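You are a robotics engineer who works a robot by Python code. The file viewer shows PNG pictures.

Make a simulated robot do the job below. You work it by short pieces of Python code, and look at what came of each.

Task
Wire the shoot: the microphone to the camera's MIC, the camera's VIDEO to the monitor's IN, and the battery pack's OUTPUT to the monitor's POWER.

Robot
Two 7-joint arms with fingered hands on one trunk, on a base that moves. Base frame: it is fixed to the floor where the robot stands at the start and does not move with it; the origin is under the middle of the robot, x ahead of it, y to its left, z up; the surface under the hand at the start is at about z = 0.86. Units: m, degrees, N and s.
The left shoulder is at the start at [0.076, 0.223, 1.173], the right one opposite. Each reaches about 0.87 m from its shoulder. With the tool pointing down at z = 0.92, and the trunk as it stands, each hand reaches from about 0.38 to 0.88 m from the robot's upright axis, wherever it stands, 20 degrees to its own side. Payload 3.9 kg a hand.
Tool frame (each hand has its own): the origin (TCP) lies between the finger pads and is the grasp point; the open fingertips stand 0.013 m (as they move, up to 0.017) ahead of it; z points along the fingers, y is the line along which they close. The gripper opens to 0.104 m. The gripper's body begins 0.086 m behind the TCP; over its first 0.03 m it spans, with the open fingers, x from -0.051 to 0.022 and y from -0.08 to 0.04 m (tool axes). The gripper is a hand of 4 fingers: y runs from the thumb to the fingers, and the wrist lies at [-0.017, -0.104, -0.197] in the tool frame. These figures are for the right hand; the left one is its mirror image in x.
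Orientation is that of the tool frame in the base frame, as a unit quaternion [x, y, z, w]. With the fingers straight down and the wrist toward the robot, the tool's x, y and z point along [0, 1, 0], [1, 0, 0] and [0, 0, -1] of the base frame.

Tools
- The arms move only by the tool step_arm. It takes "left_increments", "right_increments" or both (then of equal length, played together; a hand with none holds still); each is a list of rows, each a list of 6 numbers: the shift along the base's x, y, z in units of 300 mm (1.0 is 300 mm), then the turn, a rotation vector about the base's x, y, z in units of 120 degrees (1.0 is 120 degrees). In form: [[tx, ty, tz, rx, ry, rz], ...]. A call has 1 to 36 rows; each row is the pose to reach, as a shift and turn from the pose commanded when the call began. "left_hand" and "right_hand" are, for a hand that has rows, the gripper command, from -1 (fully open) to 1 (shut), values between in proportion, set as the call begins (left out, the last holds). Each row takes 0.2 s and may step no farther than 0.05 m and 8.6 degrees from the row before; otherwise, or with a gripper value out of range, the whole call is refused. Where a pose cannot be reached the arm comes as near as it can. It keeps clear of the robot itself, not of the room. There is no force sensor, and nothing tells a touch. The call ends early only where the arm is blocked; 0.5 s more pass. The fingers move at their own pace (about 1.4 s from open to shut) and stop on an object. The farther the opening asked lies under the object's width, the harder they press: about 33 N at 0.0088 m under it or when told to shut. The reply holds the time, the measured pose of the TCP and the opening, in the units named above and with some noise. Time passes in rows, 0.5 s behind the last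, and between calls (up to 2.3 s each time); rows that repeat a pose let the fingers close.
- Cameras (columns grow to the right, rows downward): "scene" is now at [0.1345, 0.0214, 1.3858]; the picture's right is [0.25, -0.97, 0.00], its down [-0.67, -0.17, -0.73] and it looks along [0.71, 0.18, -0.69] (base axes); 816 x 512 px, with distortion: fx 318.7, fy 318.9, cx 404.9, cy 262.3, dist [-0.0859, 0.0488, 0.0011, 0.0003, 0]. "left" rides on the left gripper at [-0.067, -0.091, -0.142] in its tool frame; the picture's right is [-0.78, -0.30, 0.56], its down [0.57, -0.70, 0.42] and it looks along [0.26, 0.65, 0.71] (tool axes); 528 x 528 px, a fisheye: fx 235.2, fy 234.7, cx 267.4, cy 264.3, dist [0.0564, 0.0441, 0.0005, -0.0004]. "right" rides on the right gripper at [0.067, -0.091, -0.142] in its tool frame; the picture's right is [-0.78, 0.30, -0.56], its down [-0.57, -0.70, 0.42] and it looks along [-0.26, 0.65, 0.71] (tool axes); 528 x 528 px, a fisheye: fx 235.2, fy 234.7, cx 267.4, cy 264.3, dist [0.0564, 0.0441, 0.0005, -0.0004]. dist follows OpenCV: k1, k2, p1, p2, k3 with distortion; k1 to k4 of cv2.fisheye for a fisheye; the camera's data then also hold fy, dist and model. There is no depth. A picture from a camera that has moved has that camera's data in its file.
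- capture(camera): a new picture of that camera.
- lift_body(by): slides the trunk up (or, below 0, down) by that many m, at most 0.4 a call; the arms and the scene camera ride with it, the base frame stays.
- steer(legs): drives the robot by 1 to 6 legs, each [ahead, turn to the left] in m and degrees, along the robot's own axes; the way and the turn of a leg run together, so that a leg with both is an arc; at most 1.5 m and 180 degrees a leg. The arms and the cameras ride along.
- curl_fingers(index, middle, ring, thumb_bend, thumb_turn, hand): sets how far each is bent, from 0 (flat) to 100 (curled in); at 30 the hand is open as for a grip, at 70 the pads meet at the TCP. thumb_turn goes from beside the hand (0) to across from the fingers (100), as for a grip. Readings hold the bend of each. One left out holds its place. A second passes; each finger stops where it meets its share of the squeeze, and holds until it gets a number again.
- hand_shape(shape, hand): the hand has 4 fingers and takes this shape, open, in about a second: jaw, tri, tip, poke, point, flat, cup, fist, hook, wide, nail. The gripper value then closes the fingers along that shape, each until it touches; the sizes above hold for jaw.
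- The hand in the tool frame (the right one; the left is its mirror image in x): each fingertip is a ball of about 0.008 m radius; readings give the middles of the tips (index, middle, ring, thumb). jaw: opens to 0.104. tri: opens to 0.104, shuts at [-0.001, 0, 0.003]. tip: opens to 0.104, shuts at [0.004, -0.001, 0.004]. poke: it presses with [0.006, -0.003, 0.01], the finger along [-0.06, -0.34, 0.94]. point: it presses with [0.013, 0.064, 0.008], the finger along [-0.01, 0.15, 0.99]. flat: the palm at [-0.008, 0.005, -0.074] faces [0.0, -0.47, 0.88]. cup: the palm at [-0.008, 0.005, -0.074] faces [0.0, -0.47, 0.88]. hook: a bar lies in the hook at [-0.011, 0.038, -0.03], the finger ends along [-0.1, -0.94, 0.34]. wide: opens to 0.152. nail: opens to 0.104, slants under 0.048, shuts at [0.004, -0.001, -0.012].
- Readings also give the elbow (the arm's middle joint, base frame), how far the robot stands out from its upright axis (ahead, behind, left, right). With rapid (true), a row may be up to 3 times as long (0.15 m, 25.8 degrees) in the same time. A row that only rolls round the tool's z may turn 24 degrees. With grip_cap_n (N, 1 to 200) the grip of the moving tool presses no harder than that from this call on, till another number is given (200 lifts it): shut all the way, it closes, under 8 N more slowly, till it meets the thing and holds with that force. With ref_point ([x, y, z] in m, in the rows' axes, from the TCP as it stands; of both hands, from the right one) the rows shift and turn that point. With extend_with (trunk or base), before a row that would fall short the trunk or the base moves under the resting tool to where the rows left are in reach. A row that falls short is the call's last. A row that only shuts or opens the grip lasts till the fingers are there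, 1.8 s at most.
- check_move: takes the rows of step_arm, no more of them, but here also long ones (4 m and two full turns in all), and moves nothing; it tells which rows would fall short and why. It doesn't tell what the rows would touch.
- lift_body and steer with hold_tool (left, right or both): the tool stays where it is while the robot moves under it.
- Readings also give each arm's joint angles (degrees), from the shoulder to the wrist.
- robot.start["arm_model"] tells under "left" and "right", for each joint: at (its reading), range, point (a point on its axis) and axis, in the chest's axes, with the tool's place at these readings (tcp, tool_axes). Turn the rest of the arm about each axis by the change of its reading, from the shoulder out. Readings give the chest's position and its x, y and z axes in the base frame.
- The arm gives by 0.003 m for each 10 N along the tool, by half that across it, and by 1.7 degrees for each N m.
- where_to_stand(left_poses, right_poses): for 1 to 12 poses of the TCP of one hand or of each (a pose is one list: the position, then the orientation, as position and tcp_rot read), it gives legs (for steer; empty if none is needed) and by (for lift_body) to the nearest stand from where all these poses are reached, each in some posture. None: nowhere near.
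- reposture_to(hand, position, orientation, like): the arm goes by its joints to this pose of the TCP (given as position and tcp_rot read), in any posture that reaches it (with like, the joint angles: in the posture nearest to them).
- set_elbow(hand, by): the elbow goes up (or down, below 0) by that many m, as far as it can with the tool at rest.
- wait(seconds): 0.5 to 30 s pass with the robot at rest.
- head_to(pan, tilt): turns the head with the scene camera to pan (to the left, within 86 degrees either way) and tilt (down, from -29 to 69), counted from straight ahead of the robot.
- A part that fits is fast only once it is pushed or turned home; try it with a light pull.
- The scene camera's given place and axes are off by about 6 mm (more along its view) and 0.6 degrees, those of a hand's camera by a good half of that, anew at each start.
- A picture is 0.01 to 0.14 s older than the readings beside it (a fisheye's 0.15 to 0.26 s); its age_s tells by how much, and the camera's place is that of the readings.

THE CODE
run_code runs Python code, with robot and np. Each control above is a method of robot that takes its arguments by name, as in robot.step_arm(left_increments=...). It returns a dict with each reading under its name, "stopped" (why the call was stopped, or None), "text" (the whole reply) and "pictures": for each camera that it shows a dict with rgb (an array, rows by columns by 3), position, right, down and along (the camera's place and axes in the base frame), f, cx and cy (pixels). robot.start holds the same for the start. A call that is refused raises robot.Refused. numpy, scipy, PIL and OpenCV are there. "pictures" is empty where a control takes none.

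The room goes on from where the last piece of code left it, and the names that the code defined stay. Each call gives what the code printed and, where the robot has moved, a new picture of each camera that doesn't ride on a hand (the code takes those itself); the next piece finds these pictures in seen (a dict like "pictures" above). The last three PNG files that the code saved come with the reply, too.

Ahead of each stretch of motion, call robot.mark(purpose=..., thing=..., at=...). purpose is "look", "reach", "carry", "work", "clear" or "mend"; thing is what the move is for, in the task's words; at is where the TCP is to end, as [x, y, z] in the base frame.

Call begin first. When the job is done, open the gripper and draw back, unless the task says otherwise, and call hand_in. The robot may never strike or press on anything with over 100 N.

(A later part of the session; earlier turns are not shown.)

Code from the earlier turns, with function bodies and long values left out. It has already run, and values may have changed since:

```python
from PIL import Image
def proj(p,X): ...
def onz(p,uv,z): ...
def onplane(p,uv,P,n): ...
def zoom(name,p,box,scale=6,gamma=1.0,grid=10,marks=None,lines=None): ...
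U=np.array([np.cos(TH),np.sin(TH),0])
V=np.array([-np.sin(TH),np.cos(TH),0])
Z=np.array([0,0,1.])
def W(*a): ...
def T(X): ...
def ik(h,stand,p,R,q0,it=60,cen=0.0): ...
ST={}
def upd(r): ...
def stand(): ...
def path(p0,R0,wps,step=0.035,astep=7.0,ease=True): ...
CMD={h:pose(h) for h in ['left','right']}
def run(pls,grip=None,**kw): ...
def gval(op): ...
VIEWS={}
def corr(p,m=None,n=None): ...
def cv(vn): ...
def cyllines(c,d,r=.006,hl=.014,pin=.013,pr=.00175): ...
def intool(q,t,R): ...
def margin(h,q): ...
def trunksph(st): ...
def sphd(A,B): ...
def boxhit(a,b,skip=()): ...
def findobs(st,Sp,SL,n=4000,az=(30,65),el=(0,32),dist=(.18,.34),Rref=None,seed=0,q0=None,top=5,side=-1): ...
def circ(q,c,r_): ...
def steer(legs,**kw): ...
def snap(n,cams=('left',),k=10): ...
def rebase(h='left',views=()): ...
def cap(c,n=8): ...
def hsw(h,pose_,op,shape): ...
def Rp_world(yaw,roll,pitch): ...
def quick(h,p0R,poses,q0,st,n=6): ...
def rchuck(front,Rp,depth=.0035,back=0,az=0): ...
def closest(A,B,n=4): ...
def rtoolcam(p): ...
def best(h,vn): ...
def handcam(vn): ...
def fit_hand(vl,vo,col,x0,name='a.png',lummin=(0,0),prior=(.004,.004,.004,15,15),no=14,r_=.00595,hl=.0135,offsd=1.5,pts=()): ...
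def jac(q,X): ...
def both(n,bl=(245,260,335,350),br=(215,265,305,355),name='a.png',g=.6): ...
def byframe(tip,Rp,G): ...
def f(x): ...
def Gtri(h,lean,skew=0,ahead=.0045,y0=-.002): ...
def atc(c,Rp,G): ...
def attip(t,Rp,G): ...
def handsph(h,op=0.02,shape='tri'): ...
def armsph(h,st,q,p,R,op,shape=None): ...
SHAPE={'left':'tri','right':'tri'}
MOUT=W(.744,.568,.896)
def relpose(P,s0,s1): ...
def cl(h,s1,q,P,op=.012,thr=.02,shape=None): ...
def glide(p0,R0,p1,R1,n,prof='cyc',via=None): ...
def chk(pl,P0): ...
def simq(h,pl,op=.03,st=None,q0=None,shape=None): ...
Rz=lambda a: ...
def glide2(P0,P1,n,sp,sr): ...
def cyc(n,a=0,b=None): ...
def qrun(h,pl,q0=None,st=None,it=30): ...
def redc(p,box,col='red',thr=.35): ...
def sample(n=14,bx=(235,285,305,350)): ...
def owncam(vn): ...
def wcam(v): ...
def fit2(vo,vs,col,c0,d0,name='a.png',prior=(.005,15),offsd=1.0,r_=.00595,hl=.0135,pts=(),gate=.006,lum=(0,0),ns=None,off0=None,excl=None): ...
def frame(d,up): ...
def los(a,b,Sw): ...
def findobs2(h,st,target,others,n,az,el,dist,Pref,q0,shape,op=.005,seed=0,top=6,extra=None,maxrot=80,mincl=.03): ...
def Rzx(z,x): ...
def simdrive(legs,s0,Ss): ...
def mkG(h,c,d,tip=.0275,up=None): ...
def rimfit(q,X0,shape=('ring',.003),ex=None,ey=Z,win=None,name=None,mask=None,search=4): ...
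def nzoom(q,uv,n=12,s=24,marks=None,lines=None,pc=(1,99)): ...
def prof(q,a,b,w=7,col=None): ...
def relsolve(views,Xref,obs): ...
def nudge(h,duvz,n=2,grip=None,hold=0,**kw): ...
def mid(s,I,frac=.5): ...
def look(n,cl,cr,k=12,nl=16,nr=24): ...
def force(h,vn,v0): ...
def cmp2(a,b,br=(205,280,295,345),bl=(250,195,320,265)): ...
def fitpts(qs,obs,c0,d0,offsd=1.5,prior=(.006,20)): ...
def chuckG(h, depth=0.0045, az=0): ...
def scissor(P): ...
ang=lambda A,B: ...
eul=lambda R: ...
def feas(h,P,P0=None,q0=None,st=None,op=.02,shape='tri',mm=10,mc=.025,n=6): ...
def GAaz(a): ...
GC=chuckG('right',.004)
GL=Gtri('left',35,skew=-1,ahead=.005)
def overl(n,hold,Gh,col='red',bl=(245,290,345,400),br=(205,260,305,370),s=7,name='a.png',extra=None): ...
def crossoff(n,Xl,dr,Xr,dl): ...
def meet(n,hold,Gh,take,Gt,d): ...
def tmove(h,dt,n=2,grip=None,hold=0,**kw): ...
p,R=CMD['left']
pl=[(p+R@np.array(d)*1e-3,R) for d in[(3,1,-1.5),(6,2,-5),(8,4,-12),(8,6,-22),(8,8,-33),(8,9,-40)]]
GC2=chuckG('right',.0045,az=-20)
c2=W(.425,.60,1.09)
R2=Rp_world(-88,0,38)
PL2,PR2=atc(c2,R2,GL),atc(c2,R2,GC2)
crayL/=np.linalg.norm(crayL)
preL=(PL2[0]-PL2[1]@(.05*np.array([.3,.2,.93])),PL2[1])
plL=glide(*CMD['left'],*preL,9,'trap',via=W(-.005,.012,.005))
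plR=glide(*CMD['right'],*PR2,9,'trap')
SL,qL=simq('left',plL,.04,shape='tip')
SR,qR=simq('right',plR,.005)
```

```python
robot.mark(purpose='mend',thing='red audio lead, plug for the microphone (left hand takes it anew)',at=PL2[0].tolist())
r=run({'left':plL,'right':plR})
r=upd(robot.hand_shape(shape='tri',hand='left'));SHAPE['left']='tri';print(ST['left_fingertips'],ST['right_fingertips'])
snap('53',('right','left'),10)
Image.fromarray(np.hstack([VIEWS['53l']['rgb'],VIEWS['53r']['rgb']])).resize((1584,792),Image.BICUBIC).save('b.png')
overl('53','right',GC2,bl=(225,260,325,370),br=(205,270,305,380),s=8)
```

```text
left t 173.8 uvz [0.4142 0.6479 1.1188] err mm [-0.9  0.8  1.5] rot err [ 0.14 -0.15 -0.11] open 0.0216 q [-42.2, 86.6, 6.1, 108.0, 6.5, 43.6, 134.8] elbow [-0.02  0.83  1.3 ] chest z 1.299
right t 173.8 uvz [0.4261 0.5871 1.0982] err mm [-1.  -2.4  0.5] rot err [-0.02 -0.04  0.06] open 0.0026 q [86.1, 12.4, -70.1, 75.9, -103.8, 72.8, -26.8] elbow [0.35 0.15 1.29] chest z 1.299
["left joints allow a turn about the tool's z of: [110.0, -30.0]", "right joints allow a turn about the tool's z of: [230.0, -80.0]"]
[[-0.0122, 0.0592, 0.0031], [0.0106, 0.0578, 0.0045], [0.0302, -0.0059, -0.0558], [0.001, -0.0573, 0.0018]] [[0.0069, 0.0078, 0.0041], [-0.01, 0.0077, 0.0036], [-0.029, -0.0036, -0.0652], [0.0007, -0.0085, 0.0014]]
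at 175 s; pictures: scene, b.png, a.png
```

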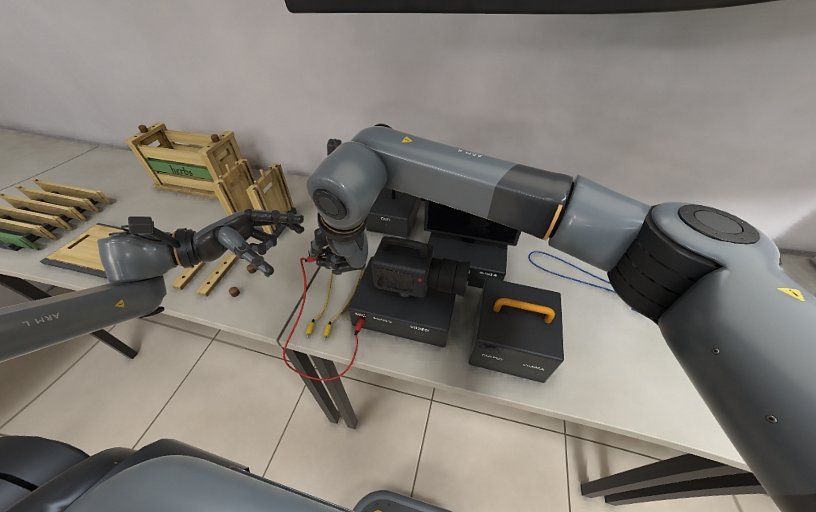

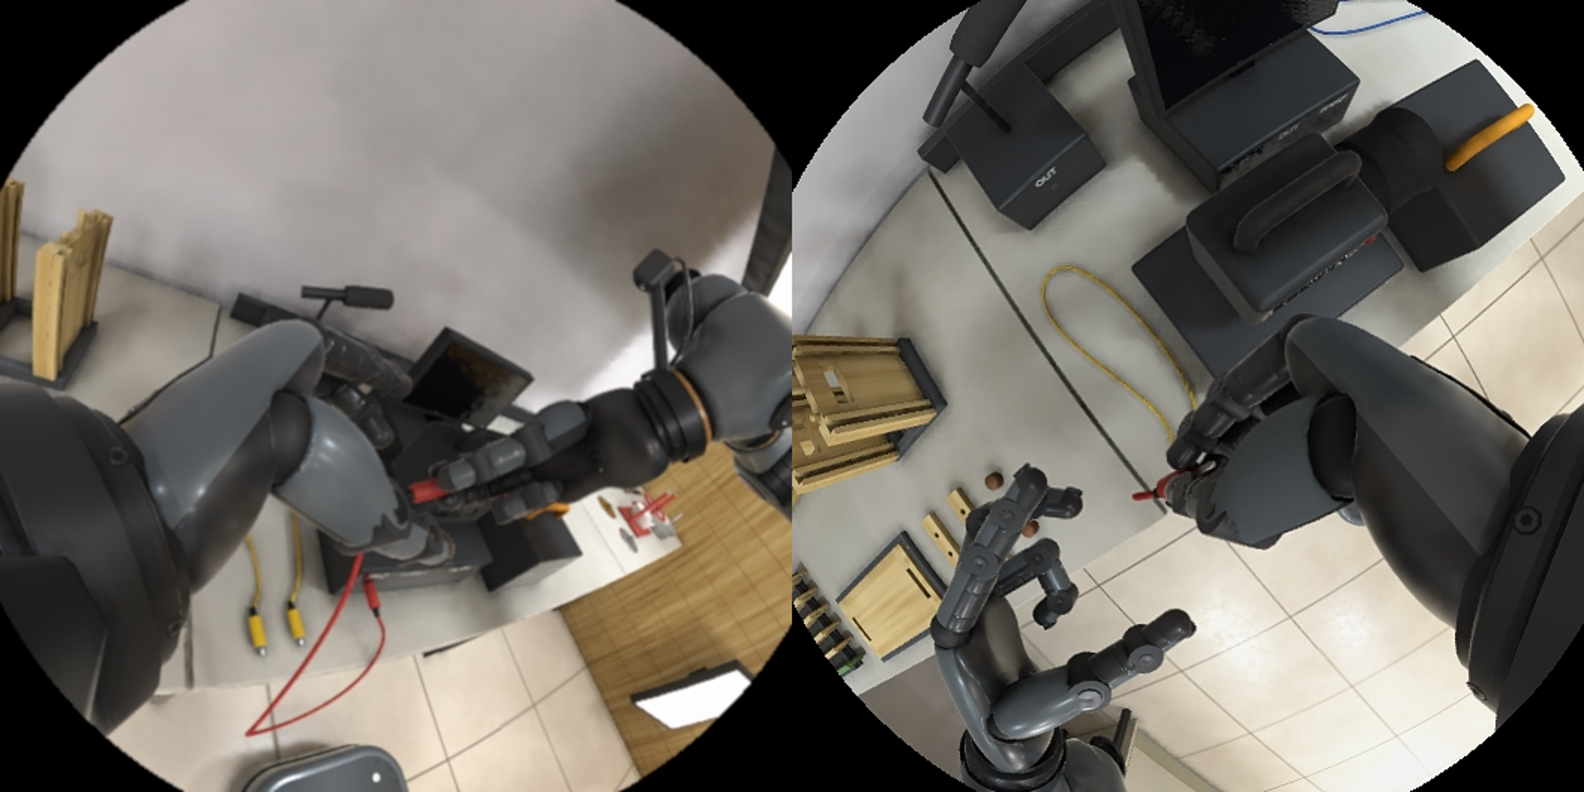

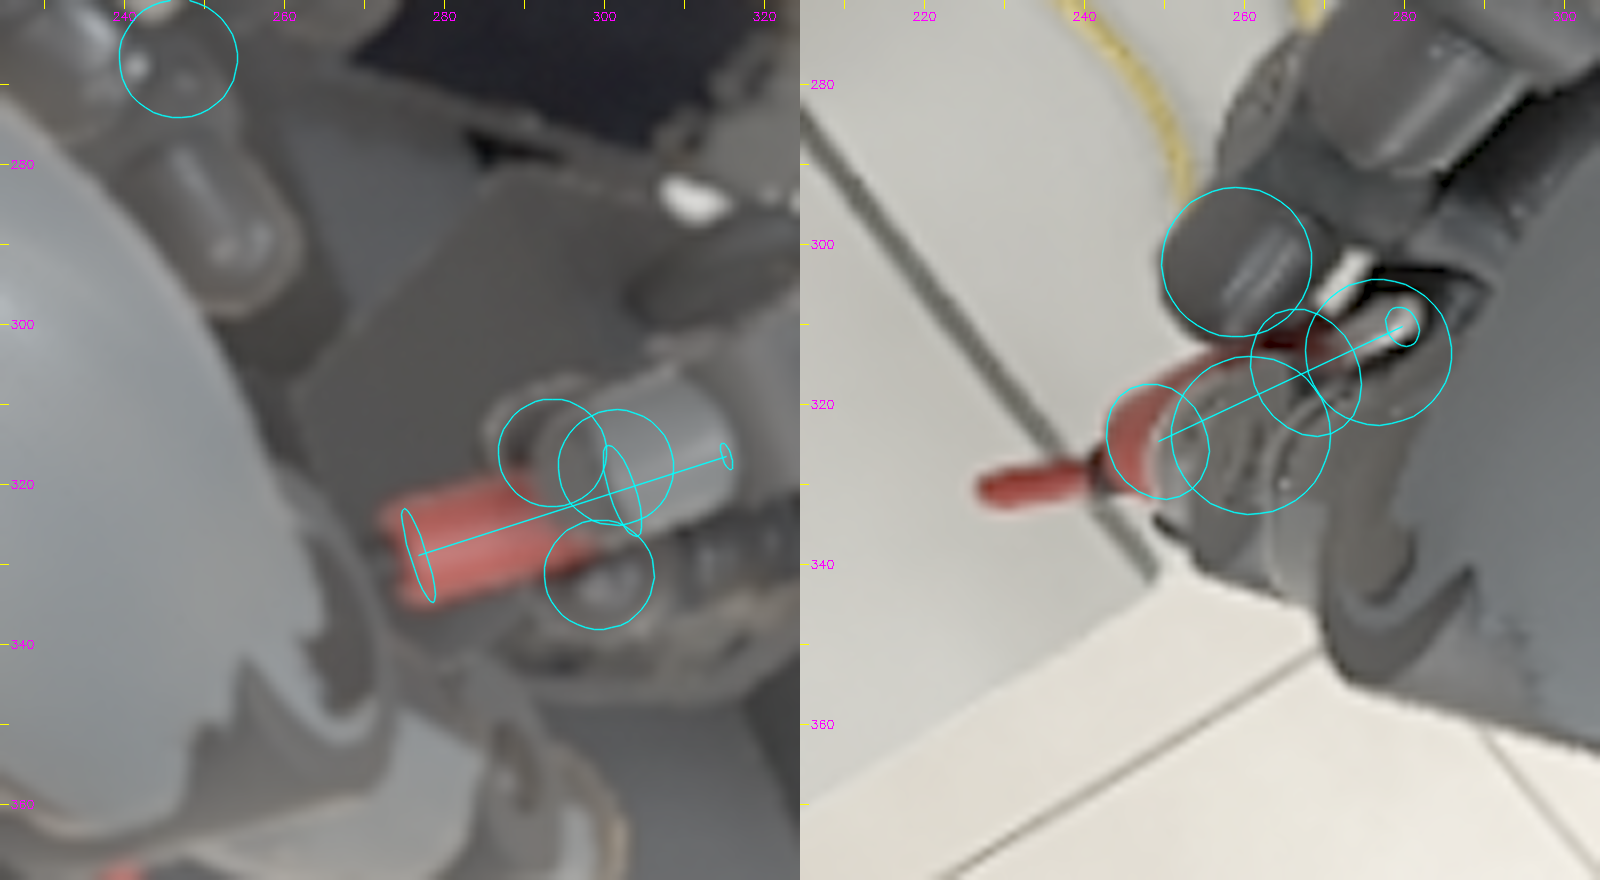

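```python
tl,Rl=best('left','53l');tr,Rr=best('right','53r')
J=jac(handcam('53l'),tr+Rr@GC2['c']);dY=np.linalg.lstsq(J,np.array([-2.7,0]),rcond=None)[0];print(T(dY)*1e3)
PL2=meet('53','right',GC2,'left',GL,dY)
appr=PL2[1]@np.array([.25,.1,.96])
pl=path(*CMD['left'],[(PL2[0]-.015*appr,PL2[1])],step=.009);print(len(pl))
r=run({'left':pl},{'left':gval(.028)});print(ST['left_fingertips'])
snap('54',('right','left'),10)
overl('54','right',GC2,bl=(235,275,325,365),br=(195,280,285,370),s=9)
```

```text
[ 0.90640199  1.88179247 -1.632986  ]
7
left t 176.4 uvz [0.4269 0.6202 1.0958] err mm [ 1.3 -0.3  0.9] rot err [-0.01  0.03  0.2 ] open 0.0275 q [-32.6, 85.3, -4.6, 109.7, 7.3, 38.4, 131.9] elbow [-0.    0.83  1.28] chest z 1.2989
["left joints allow a turn about the tool's z of: [120.0, -30.0]"]
[[-0.0092, 0.0207, 0.003], [0.0113, 0.0213, 0.0027], [0.0297, -0.0072, -0.0544], [-0.0002, -0.0225, 0.0029]]
at 176 s; pictures: scene, a.png
```

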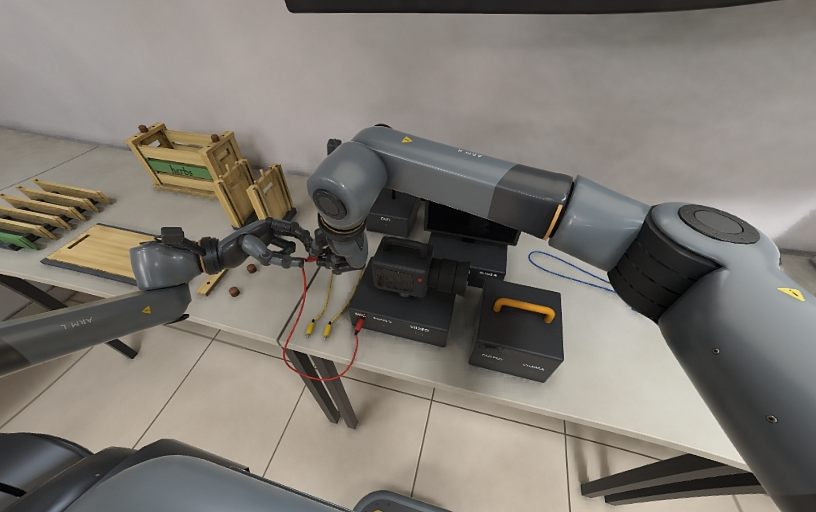

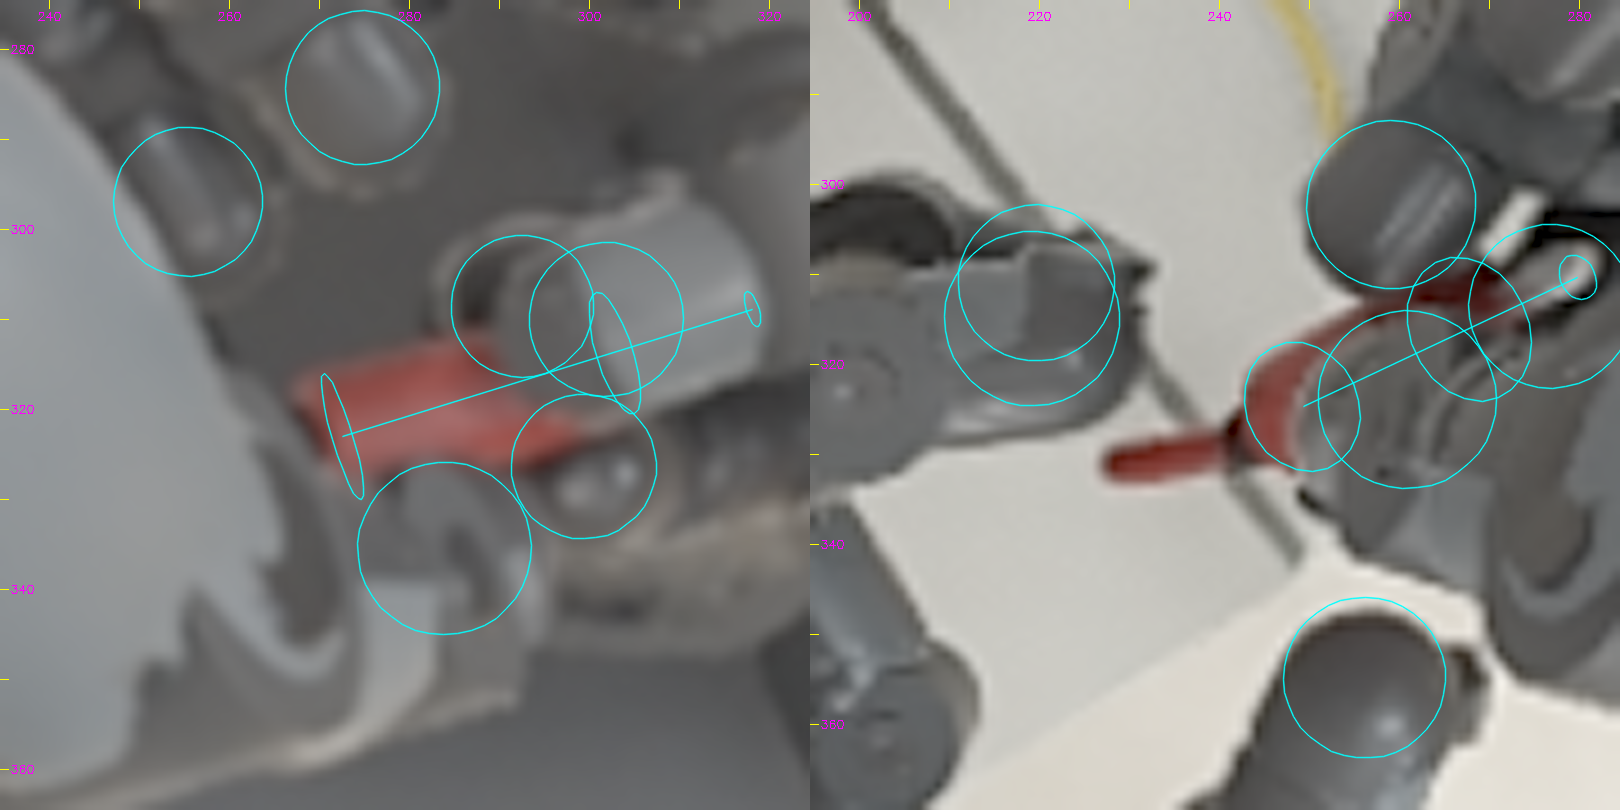

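```python
dX=crossoff('54',np.array([0,-.01,.003]),(.7,1.1),GC2['c'],(-2.7,-1.3))
PL2=meet('54','right',GC2,'left',GL,-dX)
pl=path(*CMD['left'],[PL2],step=.006)
r=run({'left':pl});print(ST['left_fingertips'])
snap('55',('right','left'),10)
overl('55','right',GC2,bl=(235,275,325,365),br=(205,280,295,370),s=9)
print('goal rear px',proj(owncam('55l'),GL['c']-.0135*GL['Rp'][:,0]),'front',proj(owncam('55l'),GL['c']+.0135*GL['Rp'][:,0]))
```

```text
offset uvz mm [-1.3 -0.8  1.2] in right tool [-1.1 -0.9 -1.3] res [0.9 0.3 0.6 0.7]
left t 178.3 uvz [0.4261 0.6083 1.0876] err mm [-1.   0.7 -0.3] rot err [0.05 0.09 0.37] open 0.027 q [-29.9, 84.3, -7.8, 110.6, 6.8, 36.4, 131.0] elbow [-0.    0.83  1.27] chest z 1.2989
["left joints allow a turn about the tool's z of: [120.0, -30.0]"]
[[-0.0092, 0.0207, 0.003], [0.0104, 0.022, 0.004], [0.0297, -0.0072, -0.0544], [0.0004, -0.023, 0.0022]]
goal rear px [[263.58980781 317.11966616]] front [[295.98845663 307.46331714]]
at 178 s; pictures: scene, a.png
```

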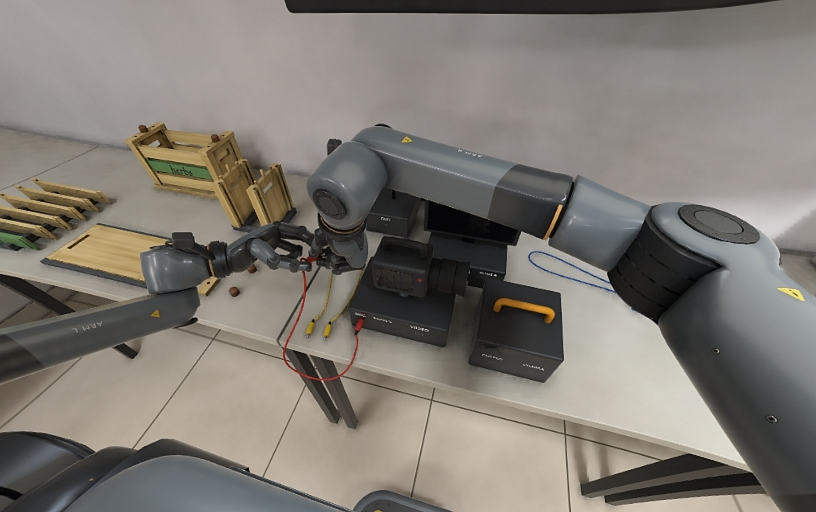

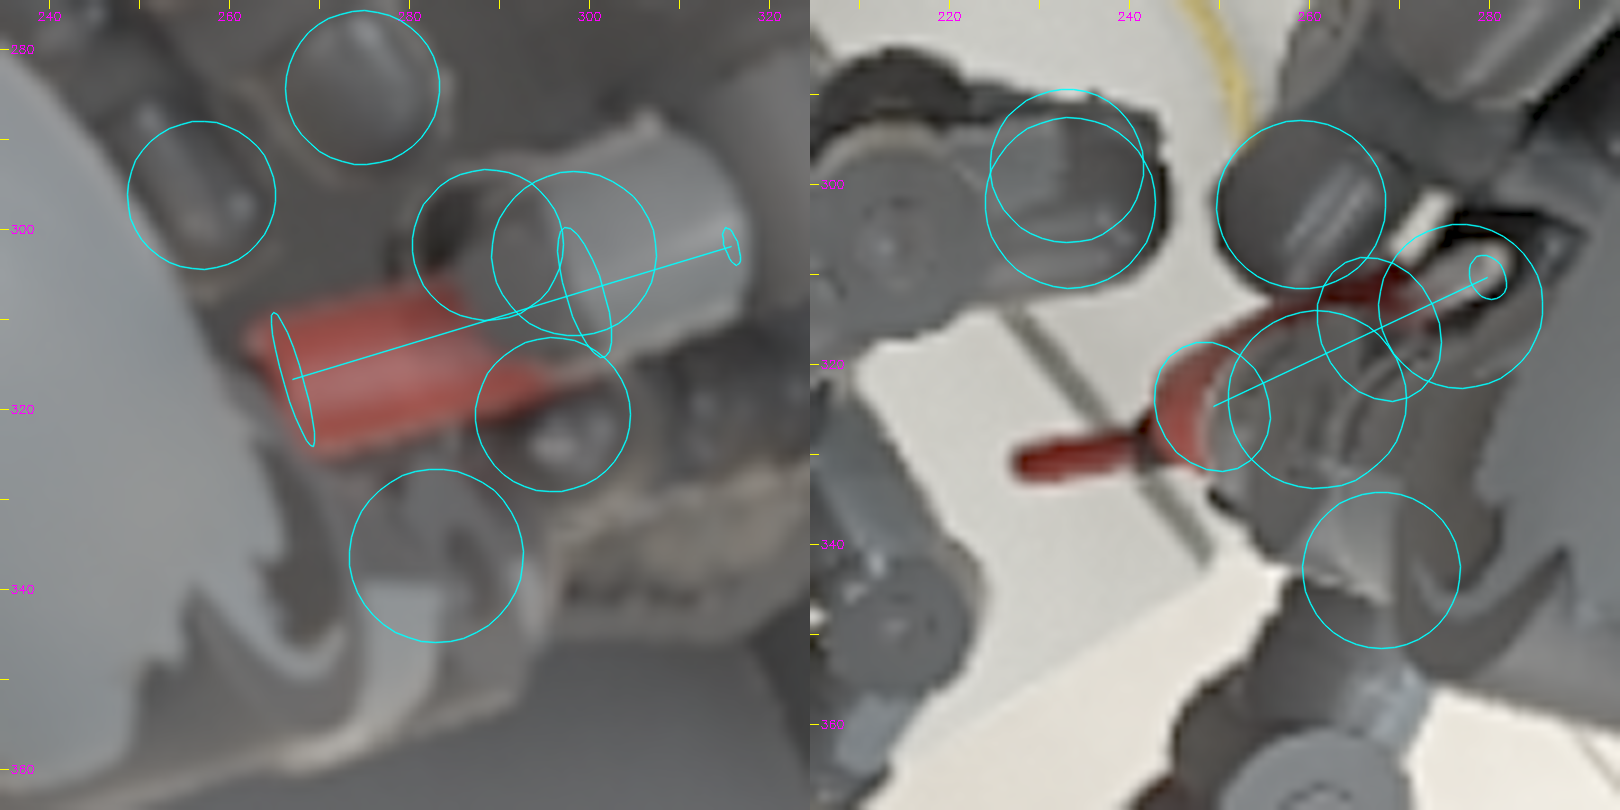

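```python
r=tmove('left',tuple(.8*GL['Rp'][:,0]+[0,-.6,0]),1,grip=1,hold=4,grip_cap_n=26);print(ST['left_fingertips'],ST['left_bend'],ST['right_fingertips'])
snap('56',('right','left'),8)
overl('56','right',GC2,bl=(235,275,325,365),br=(205,280,295,370),s=9)
```

```text
left t 180.8 uvz [0.4263 0.6053 1.0885] err mm [-0.1 -1.7  0.1] rot err [-0.08  0.07  0.38] open 0.007 q [-30.3, 84.2, -7.4, 110.9, 6.8, 36.3, 131.0] elbow [-0.    0.83  1.27] chest z 1.2989
["left joints allow a turn about the tool's z of: [120.0, -30.0]"]
[[-0.0076, 0.0102, 0.0021], [0.0109, 0.0108, 0.0043], [0.0299, -0.0048, -0.0635], [-0.0014, -0.0095, 0.0021]] [70.0, 68.0, 100.0, 68.0, 100.0] [[0.0079, 0.0103, 0.0038], [-0.0111, 0.0069, 0.0033], [-0.029, -0.0036, -0.0652], [0.0016, -0.0082, 0.0016]]
at 181 s; pictures: scene, a.png
```

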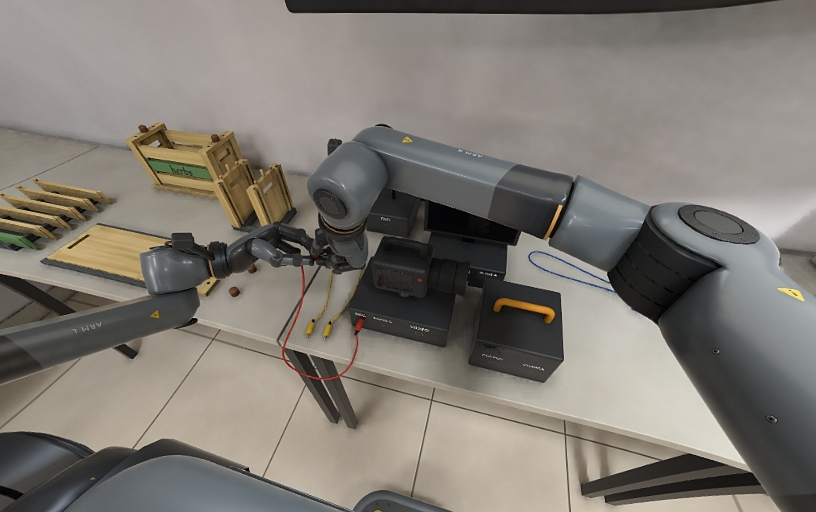

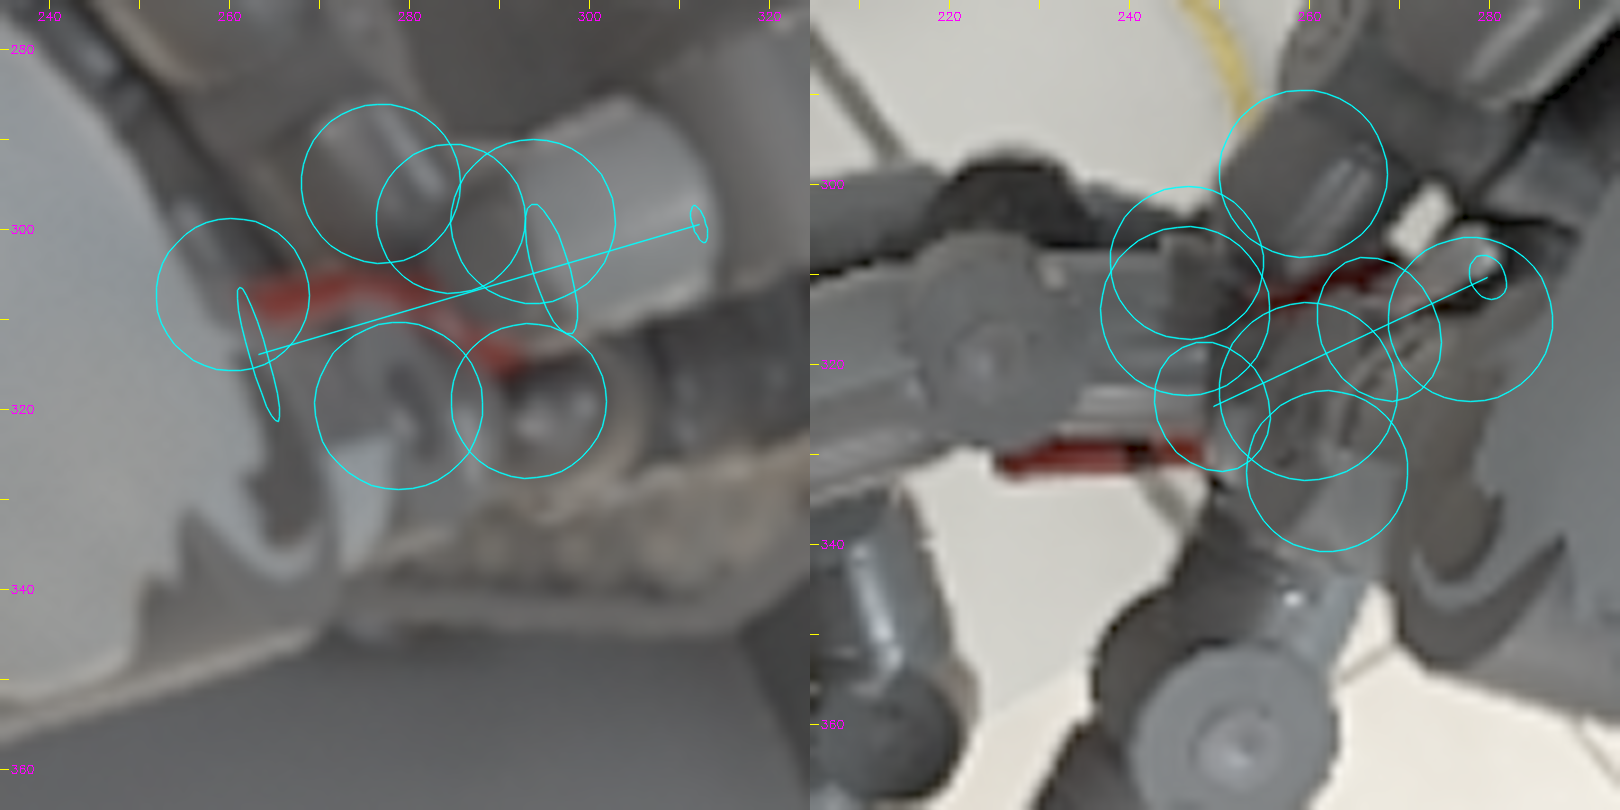

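```python
p,R=CMD['right'];pl=[(p,R)]*2+[(p+R@np.array(d)*1e-3,R) for d in[(0,0,-5),(0,0,-14),(2,-4,-26),(4,-9,-36),(5,-11,-40)]]
robot.mark(purpose='clear',thing='red audio plug, now in the left hand',at=pl[-1][0].tolist())
r=run({'right':pl},{'right':gval(.026)});print(ST['left_fingertips'],ST['left_bend'])
snap('57',('right','left'),12)
overl('57','left',GL,bl=(240,270,330,360),br=(195,270,285,360),s=9)
both('57',(240,270,330,360),(195,270,285,360),name='b.png')
```

```text
right t 183.6 uvz [0.4293 0.5643 1.1317] err mm [ 0.4 -1.2 -0.1] rot err [-0.02 -0.04  0.06] open 0.0272 q [87.3, 17.7, -67.8, 81.0, -101.4, 75.7, -26.8] elbow [0.35 0.12 1.31] chest z 1.2989
["right joints allow a turn about the tool's z of: [230.0, -250.0]"]
[[-0.0076, 0.0102, 0.0021], [0.0106, 0.0103, 0.0043], [0.0305, -0.004, -0.0639], [-0.0011, -0.0082, 0.0024]] [70.0, 68.0, 100.0, 68.0, 100.0]
at 184 s; pictures: scene, a.png, b.png
```

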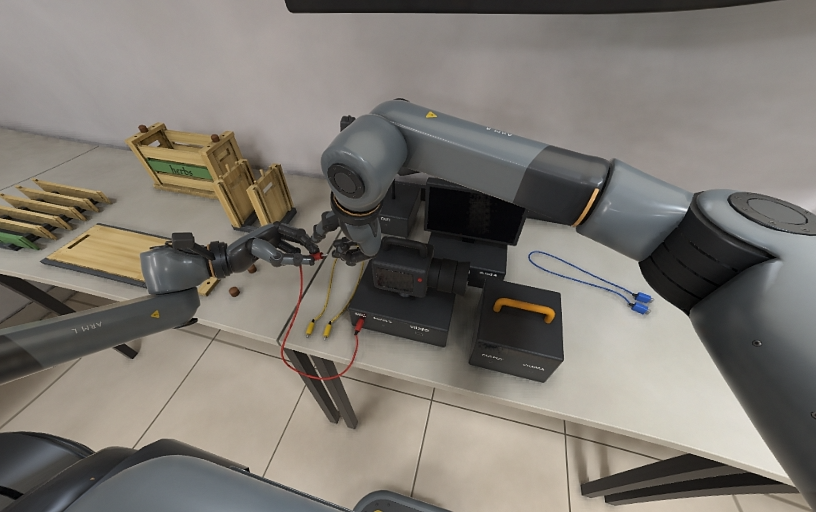

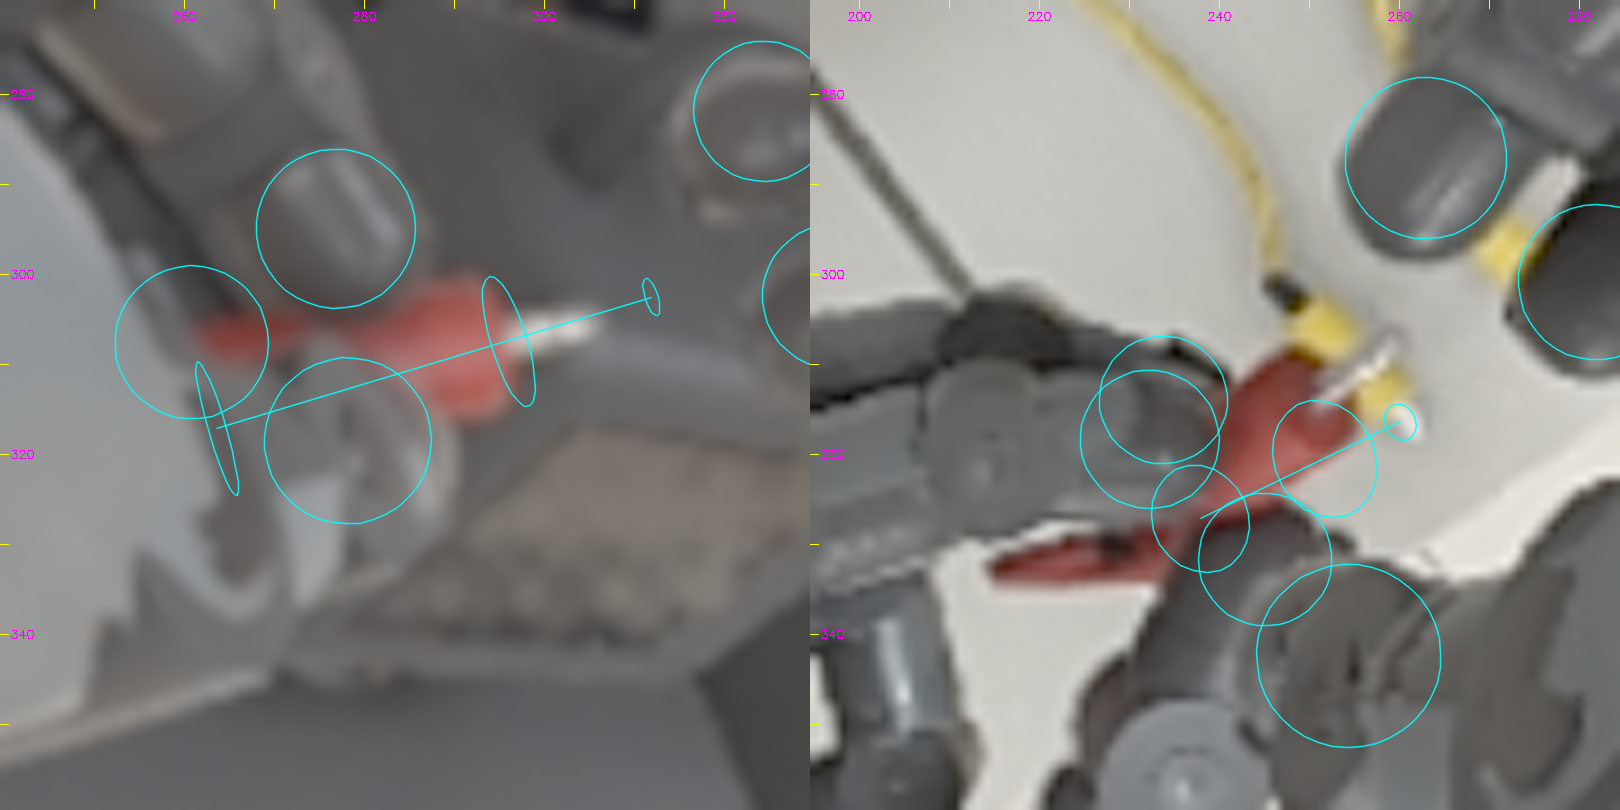

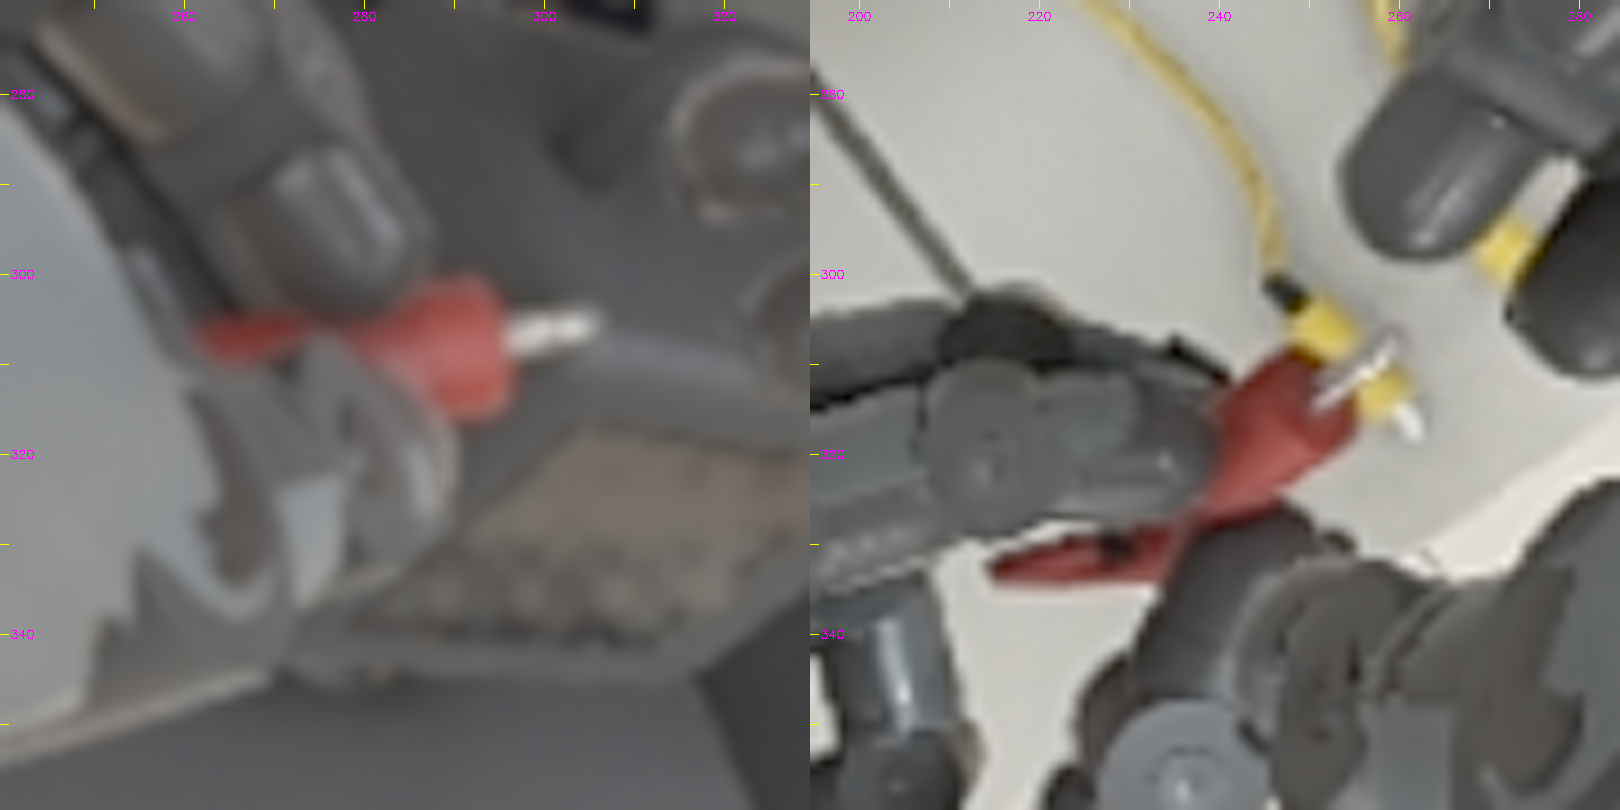

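```python
snap('57',('scene',),12)
t,R=best('left','57l');qs=[owncam('57l'),intool(handcam('57r'),t,R),intool(corr(VIEWS['57s']),t,R)]
cL,dL,off=fitpts(qs[:2],[(0,.0135,(292.8,308.0)),(0,.0275,(305.6,305.6)),(1,.0135,(250.4,314.6)),(1,.0275,(258.8,307.8))],GL['c'],GL['Rp'][:,0],offsd=1.5,prior=(.002,20))
cL,dL=fit2('57l',['57r'],'red',cL,dL,gate=.0015,offsd=1.5,prior=(.001,5),off0=off,pts=[(0,.0272,(305.6,305.6)),(1,.0135,(250.4,314.6)),(1,.0272,(258.8,307.8))])
print('lean',np.degrees(np.arcsin(dL[2])))
q=qs[2];u,v=proj(q,cL)[0].astype(int)
A=zoom(None,q,(u-22,v-18,u+22,v+18),18,.6,lines=[proj(q,l) for l in cyllines(cL,dL,hl=.0135,pin=.014)]);B=zoom(None,q,(u-22,v-18,u+22,v+18),18,.6)
Image.fromarray(np.hstack([A,B])).save('b.png')
```

```text
c [-0.0013 -0.0006  0.0065] d [-0.619  0.102  0.779] off [1.6 0.7] res [-0.5  0.3  0.5 -0.5 -0.4  0.6  0.6 -0.5]
c [-0.0019 -0.0005  0.006 ] d [-0.595  0.094  0.798] off [1.8 2. ] | world c [0.4257 0.6004 1.0884] d [ 0.12  -0.934  0.337]
lean 52.956396543174534
at 184 s; pictures: a.png, b.png
```

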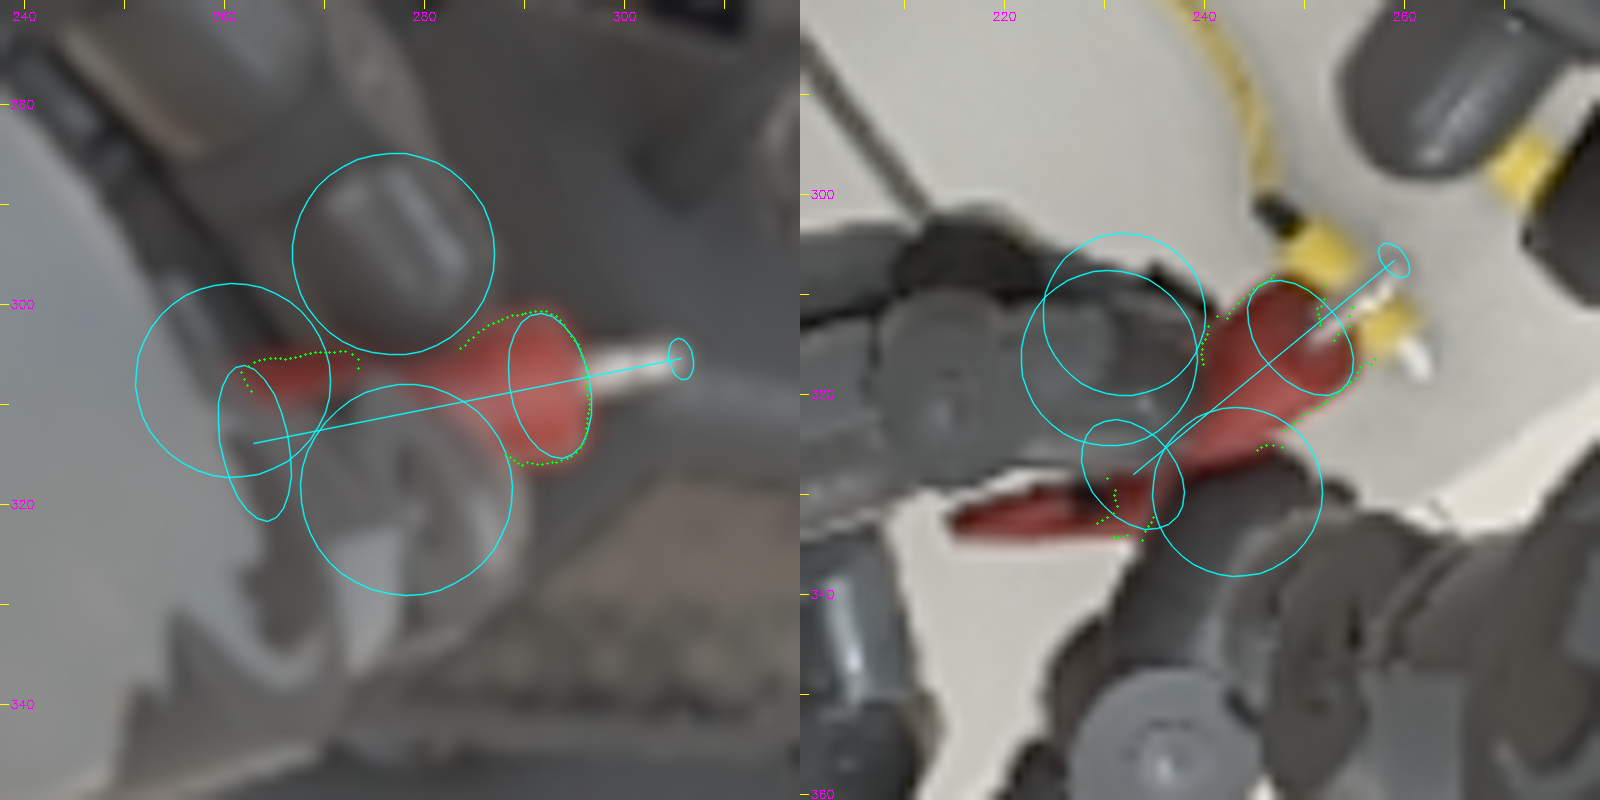

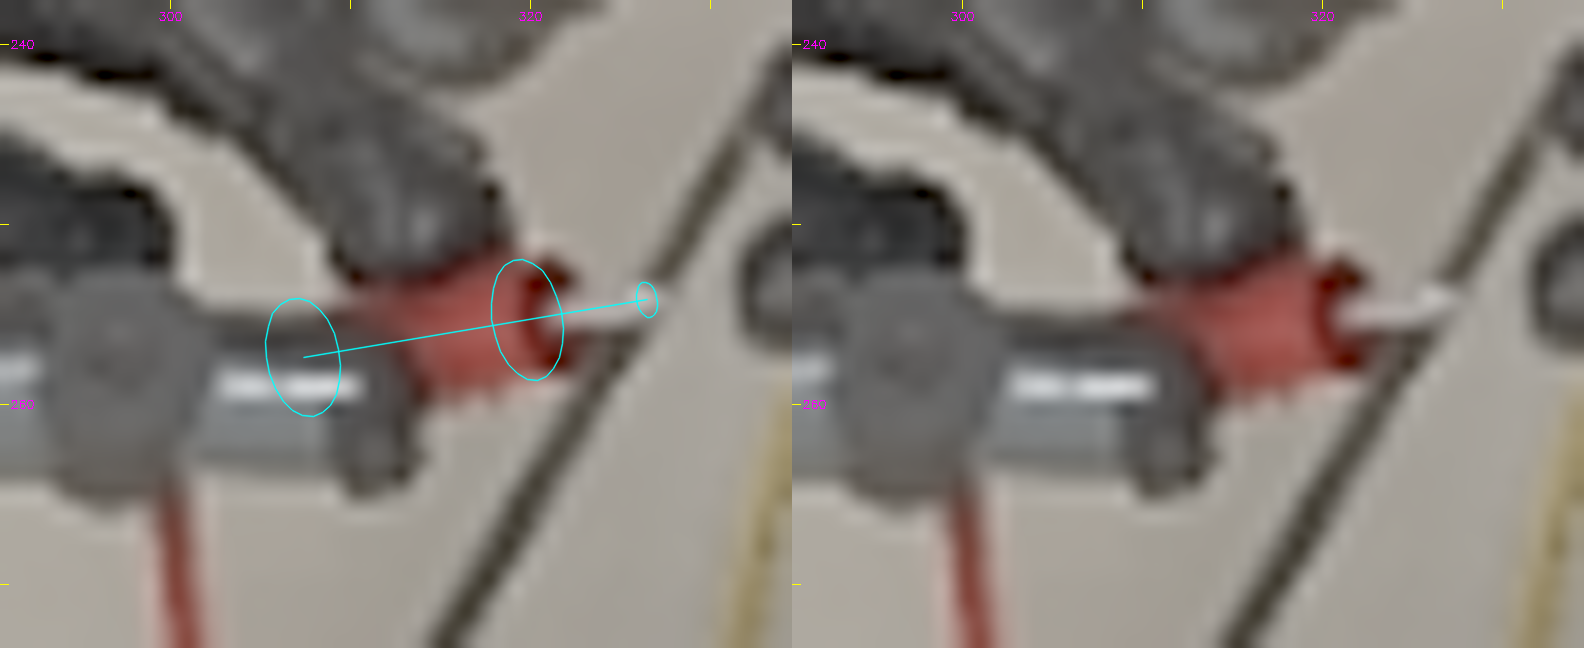

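```python
GLA=mkG('left',cL,dL,tip=.0277)
q=handcam('53r');uo=rimfit(q,MOUT,search=5);print(T(onplane(q,uo,MOUT,U)[0]).round(4),T(onz(q,uo,.897)[0]).round(4))
q2=handcam('46r');uo2=rimfit(q2,MOUT,search=5);print(T(onz(q2,uo2,.897)[0]).round(4))
Image.fromarray(np.hstack([nzoom(q,uo,30,12,marks=[uo]),nzoom(q2,uo2,30,12,marks=[uo2])])).save('a.png')
st=stand()
for roll in(20,28,35,42,50):
    P0=attip(MOUT-.06*U+.06*Z+.03*V,Rp_world(0,roll,0),GLA);P=attip(MOUT+.0145*U,Rp_world(0,roll,0),GLA);Pb=attip(MOUT-.01*U,Rp_world(0,roll,0),GLA)
    q_,e,m=quick('left',CMD['left'],[P0,P],ST['left_joint angles'],st,10);_,_,pts=ik('left',st,*P,q_)
    qb,_,_=ik('left',st,*Pb,q_)
    print(roll,q_.round(),round(e,4),round(m),'elbow',T(pts[3]).round(2),'wr',T(pts[5]).round(2),cl('left',st,q_,P,.005),cl('left',st,q_,P,.022,.01),'back',cl('left',st,qb,Pb,.005))
```

```text
right rim [174.54 123.63] off [-1.89  2.01] blur 0.54 scale 0.94 amp 13.5 rms 1.51
[0.744  0.5728 0.8952] [0.7426 0.5727 0.897 ]
right rim [179.79 247.43] off [-2.14  2.46] blur 0.47 scale 0.98 amp 16.0 rms 1.07
[0.7467 0.5751 0.897 ]
20 [ 28.   4.  -9.  54. -40. -48. 147.] 0.0001 25 elbow [0.21 0.54 1.06] wr [0.55 0.51 1.02] {'cam': (-0.004, 29), 'cambody': (-0.055, 26), 'camhandle': (-0.017, 36), 'lens': (0.016, 29), 'mic': (0.003, 0), 'table': (0.01, 15)} {'cam': (-0.004, 29), 'cambody': (-0.055, 26), 'camhandle': (-0.017, 36), 'mic': (0.002, 0), 'table': (0.01, 15)} back {'cam': (-0.008, 23), 'cambody': (-0.055, 26), 'camhandle': (-0.03, 26), 'lens': (0.015, 29), 'table': (0.01, 15)}
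28 [ 28.   6. -11.  58. -29. -48. 145.] 0.0001 27 elbow [0.21 0.55 1.06] wr [0.55 0.52 1.03] {'cam': (0.009, 29), 'cambody': (-0.052, 37), 'camhandle': (-0.021, 36), 'mic': (0.003, 0), 'table': (0.006, 15)} {'cam': (0.009, 29), 'cambody': (-0.052, 37), 'camhandle': (-0.021, 36), 'mic': (0.002, 0), 'table': (0.006, 15)} back {'cam': (-0.007, 23), 'cambody': (-0.052, 37), 'camhandle': (-0.023, 26), 'table': (0.006, 15)}
35 [ 27.   9. -12.  61. -19. -48. 145.] 0.0001 27 elbow [0.2  0.57 1.06] wr [0.55 0.54 1.03] {'cam': (0.014, 24), 'cambody': (-0.048, 29), 'camhandle': (-0.016, 36), 'mic': (0.003, 0), 'table': (0.003, 15)} {'cambody': (-0.048, 29), 'camhandle': (-0.016, 36), 'mic': (0.002, 0), 'table': (0.003, 15)} back {'cam': (-0.004, 23), 'cambody': (-0.048, 29), 'camhandle': (-0.019, 37), 'table': (0.003, 15)}
42 [ 27.  11. -13.  63. -10. -47. 145.] 0.0001 27 elbow [0.2  0.58 1.06] wr [0.55 0.56 1.03] {'cam': (0.016, 24), 'cambody': (-0.045, 29), 'camhandle': (-0.008, 29), 'mic': (0.003, 0), 'table': (-0.0, 15)} {'cambody': (-0.045, 29), 'camhandle': (-0.008, 29), 'mic': (0.002, 0), 'table': (-0.0, 15)} back {'cam': (-0.0, 23), 'cambody': (-0.045, 29), 'camhandle': (-0.013, 29), 'table': (-0.0, 15)}
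50 [ 26.  14. -15.  65.   1. -46. 145.] 0.0001 27 elbow [0.2  0.59 1.06] wr [0.55 0.58 1.03] {'cam': (0.018, 24), 'cambody': (-0.029, 29), 'camhandle': (-0.004, 29), 'mic': (0.003, 0), 'table': (-0.003, 15)} {'cambody': (-0.029, 29), 'camhandle': (-0.004, 29), 'mic': (0.002, 0), 'table': (-0.003, 15)} back {'cam': (0.004, 23), 'cambody': (-0.029, 29), 'camhandle': (-0.009, 29), 'table': (-0.003, 15)}
at 184 s; pictures: a.png
```

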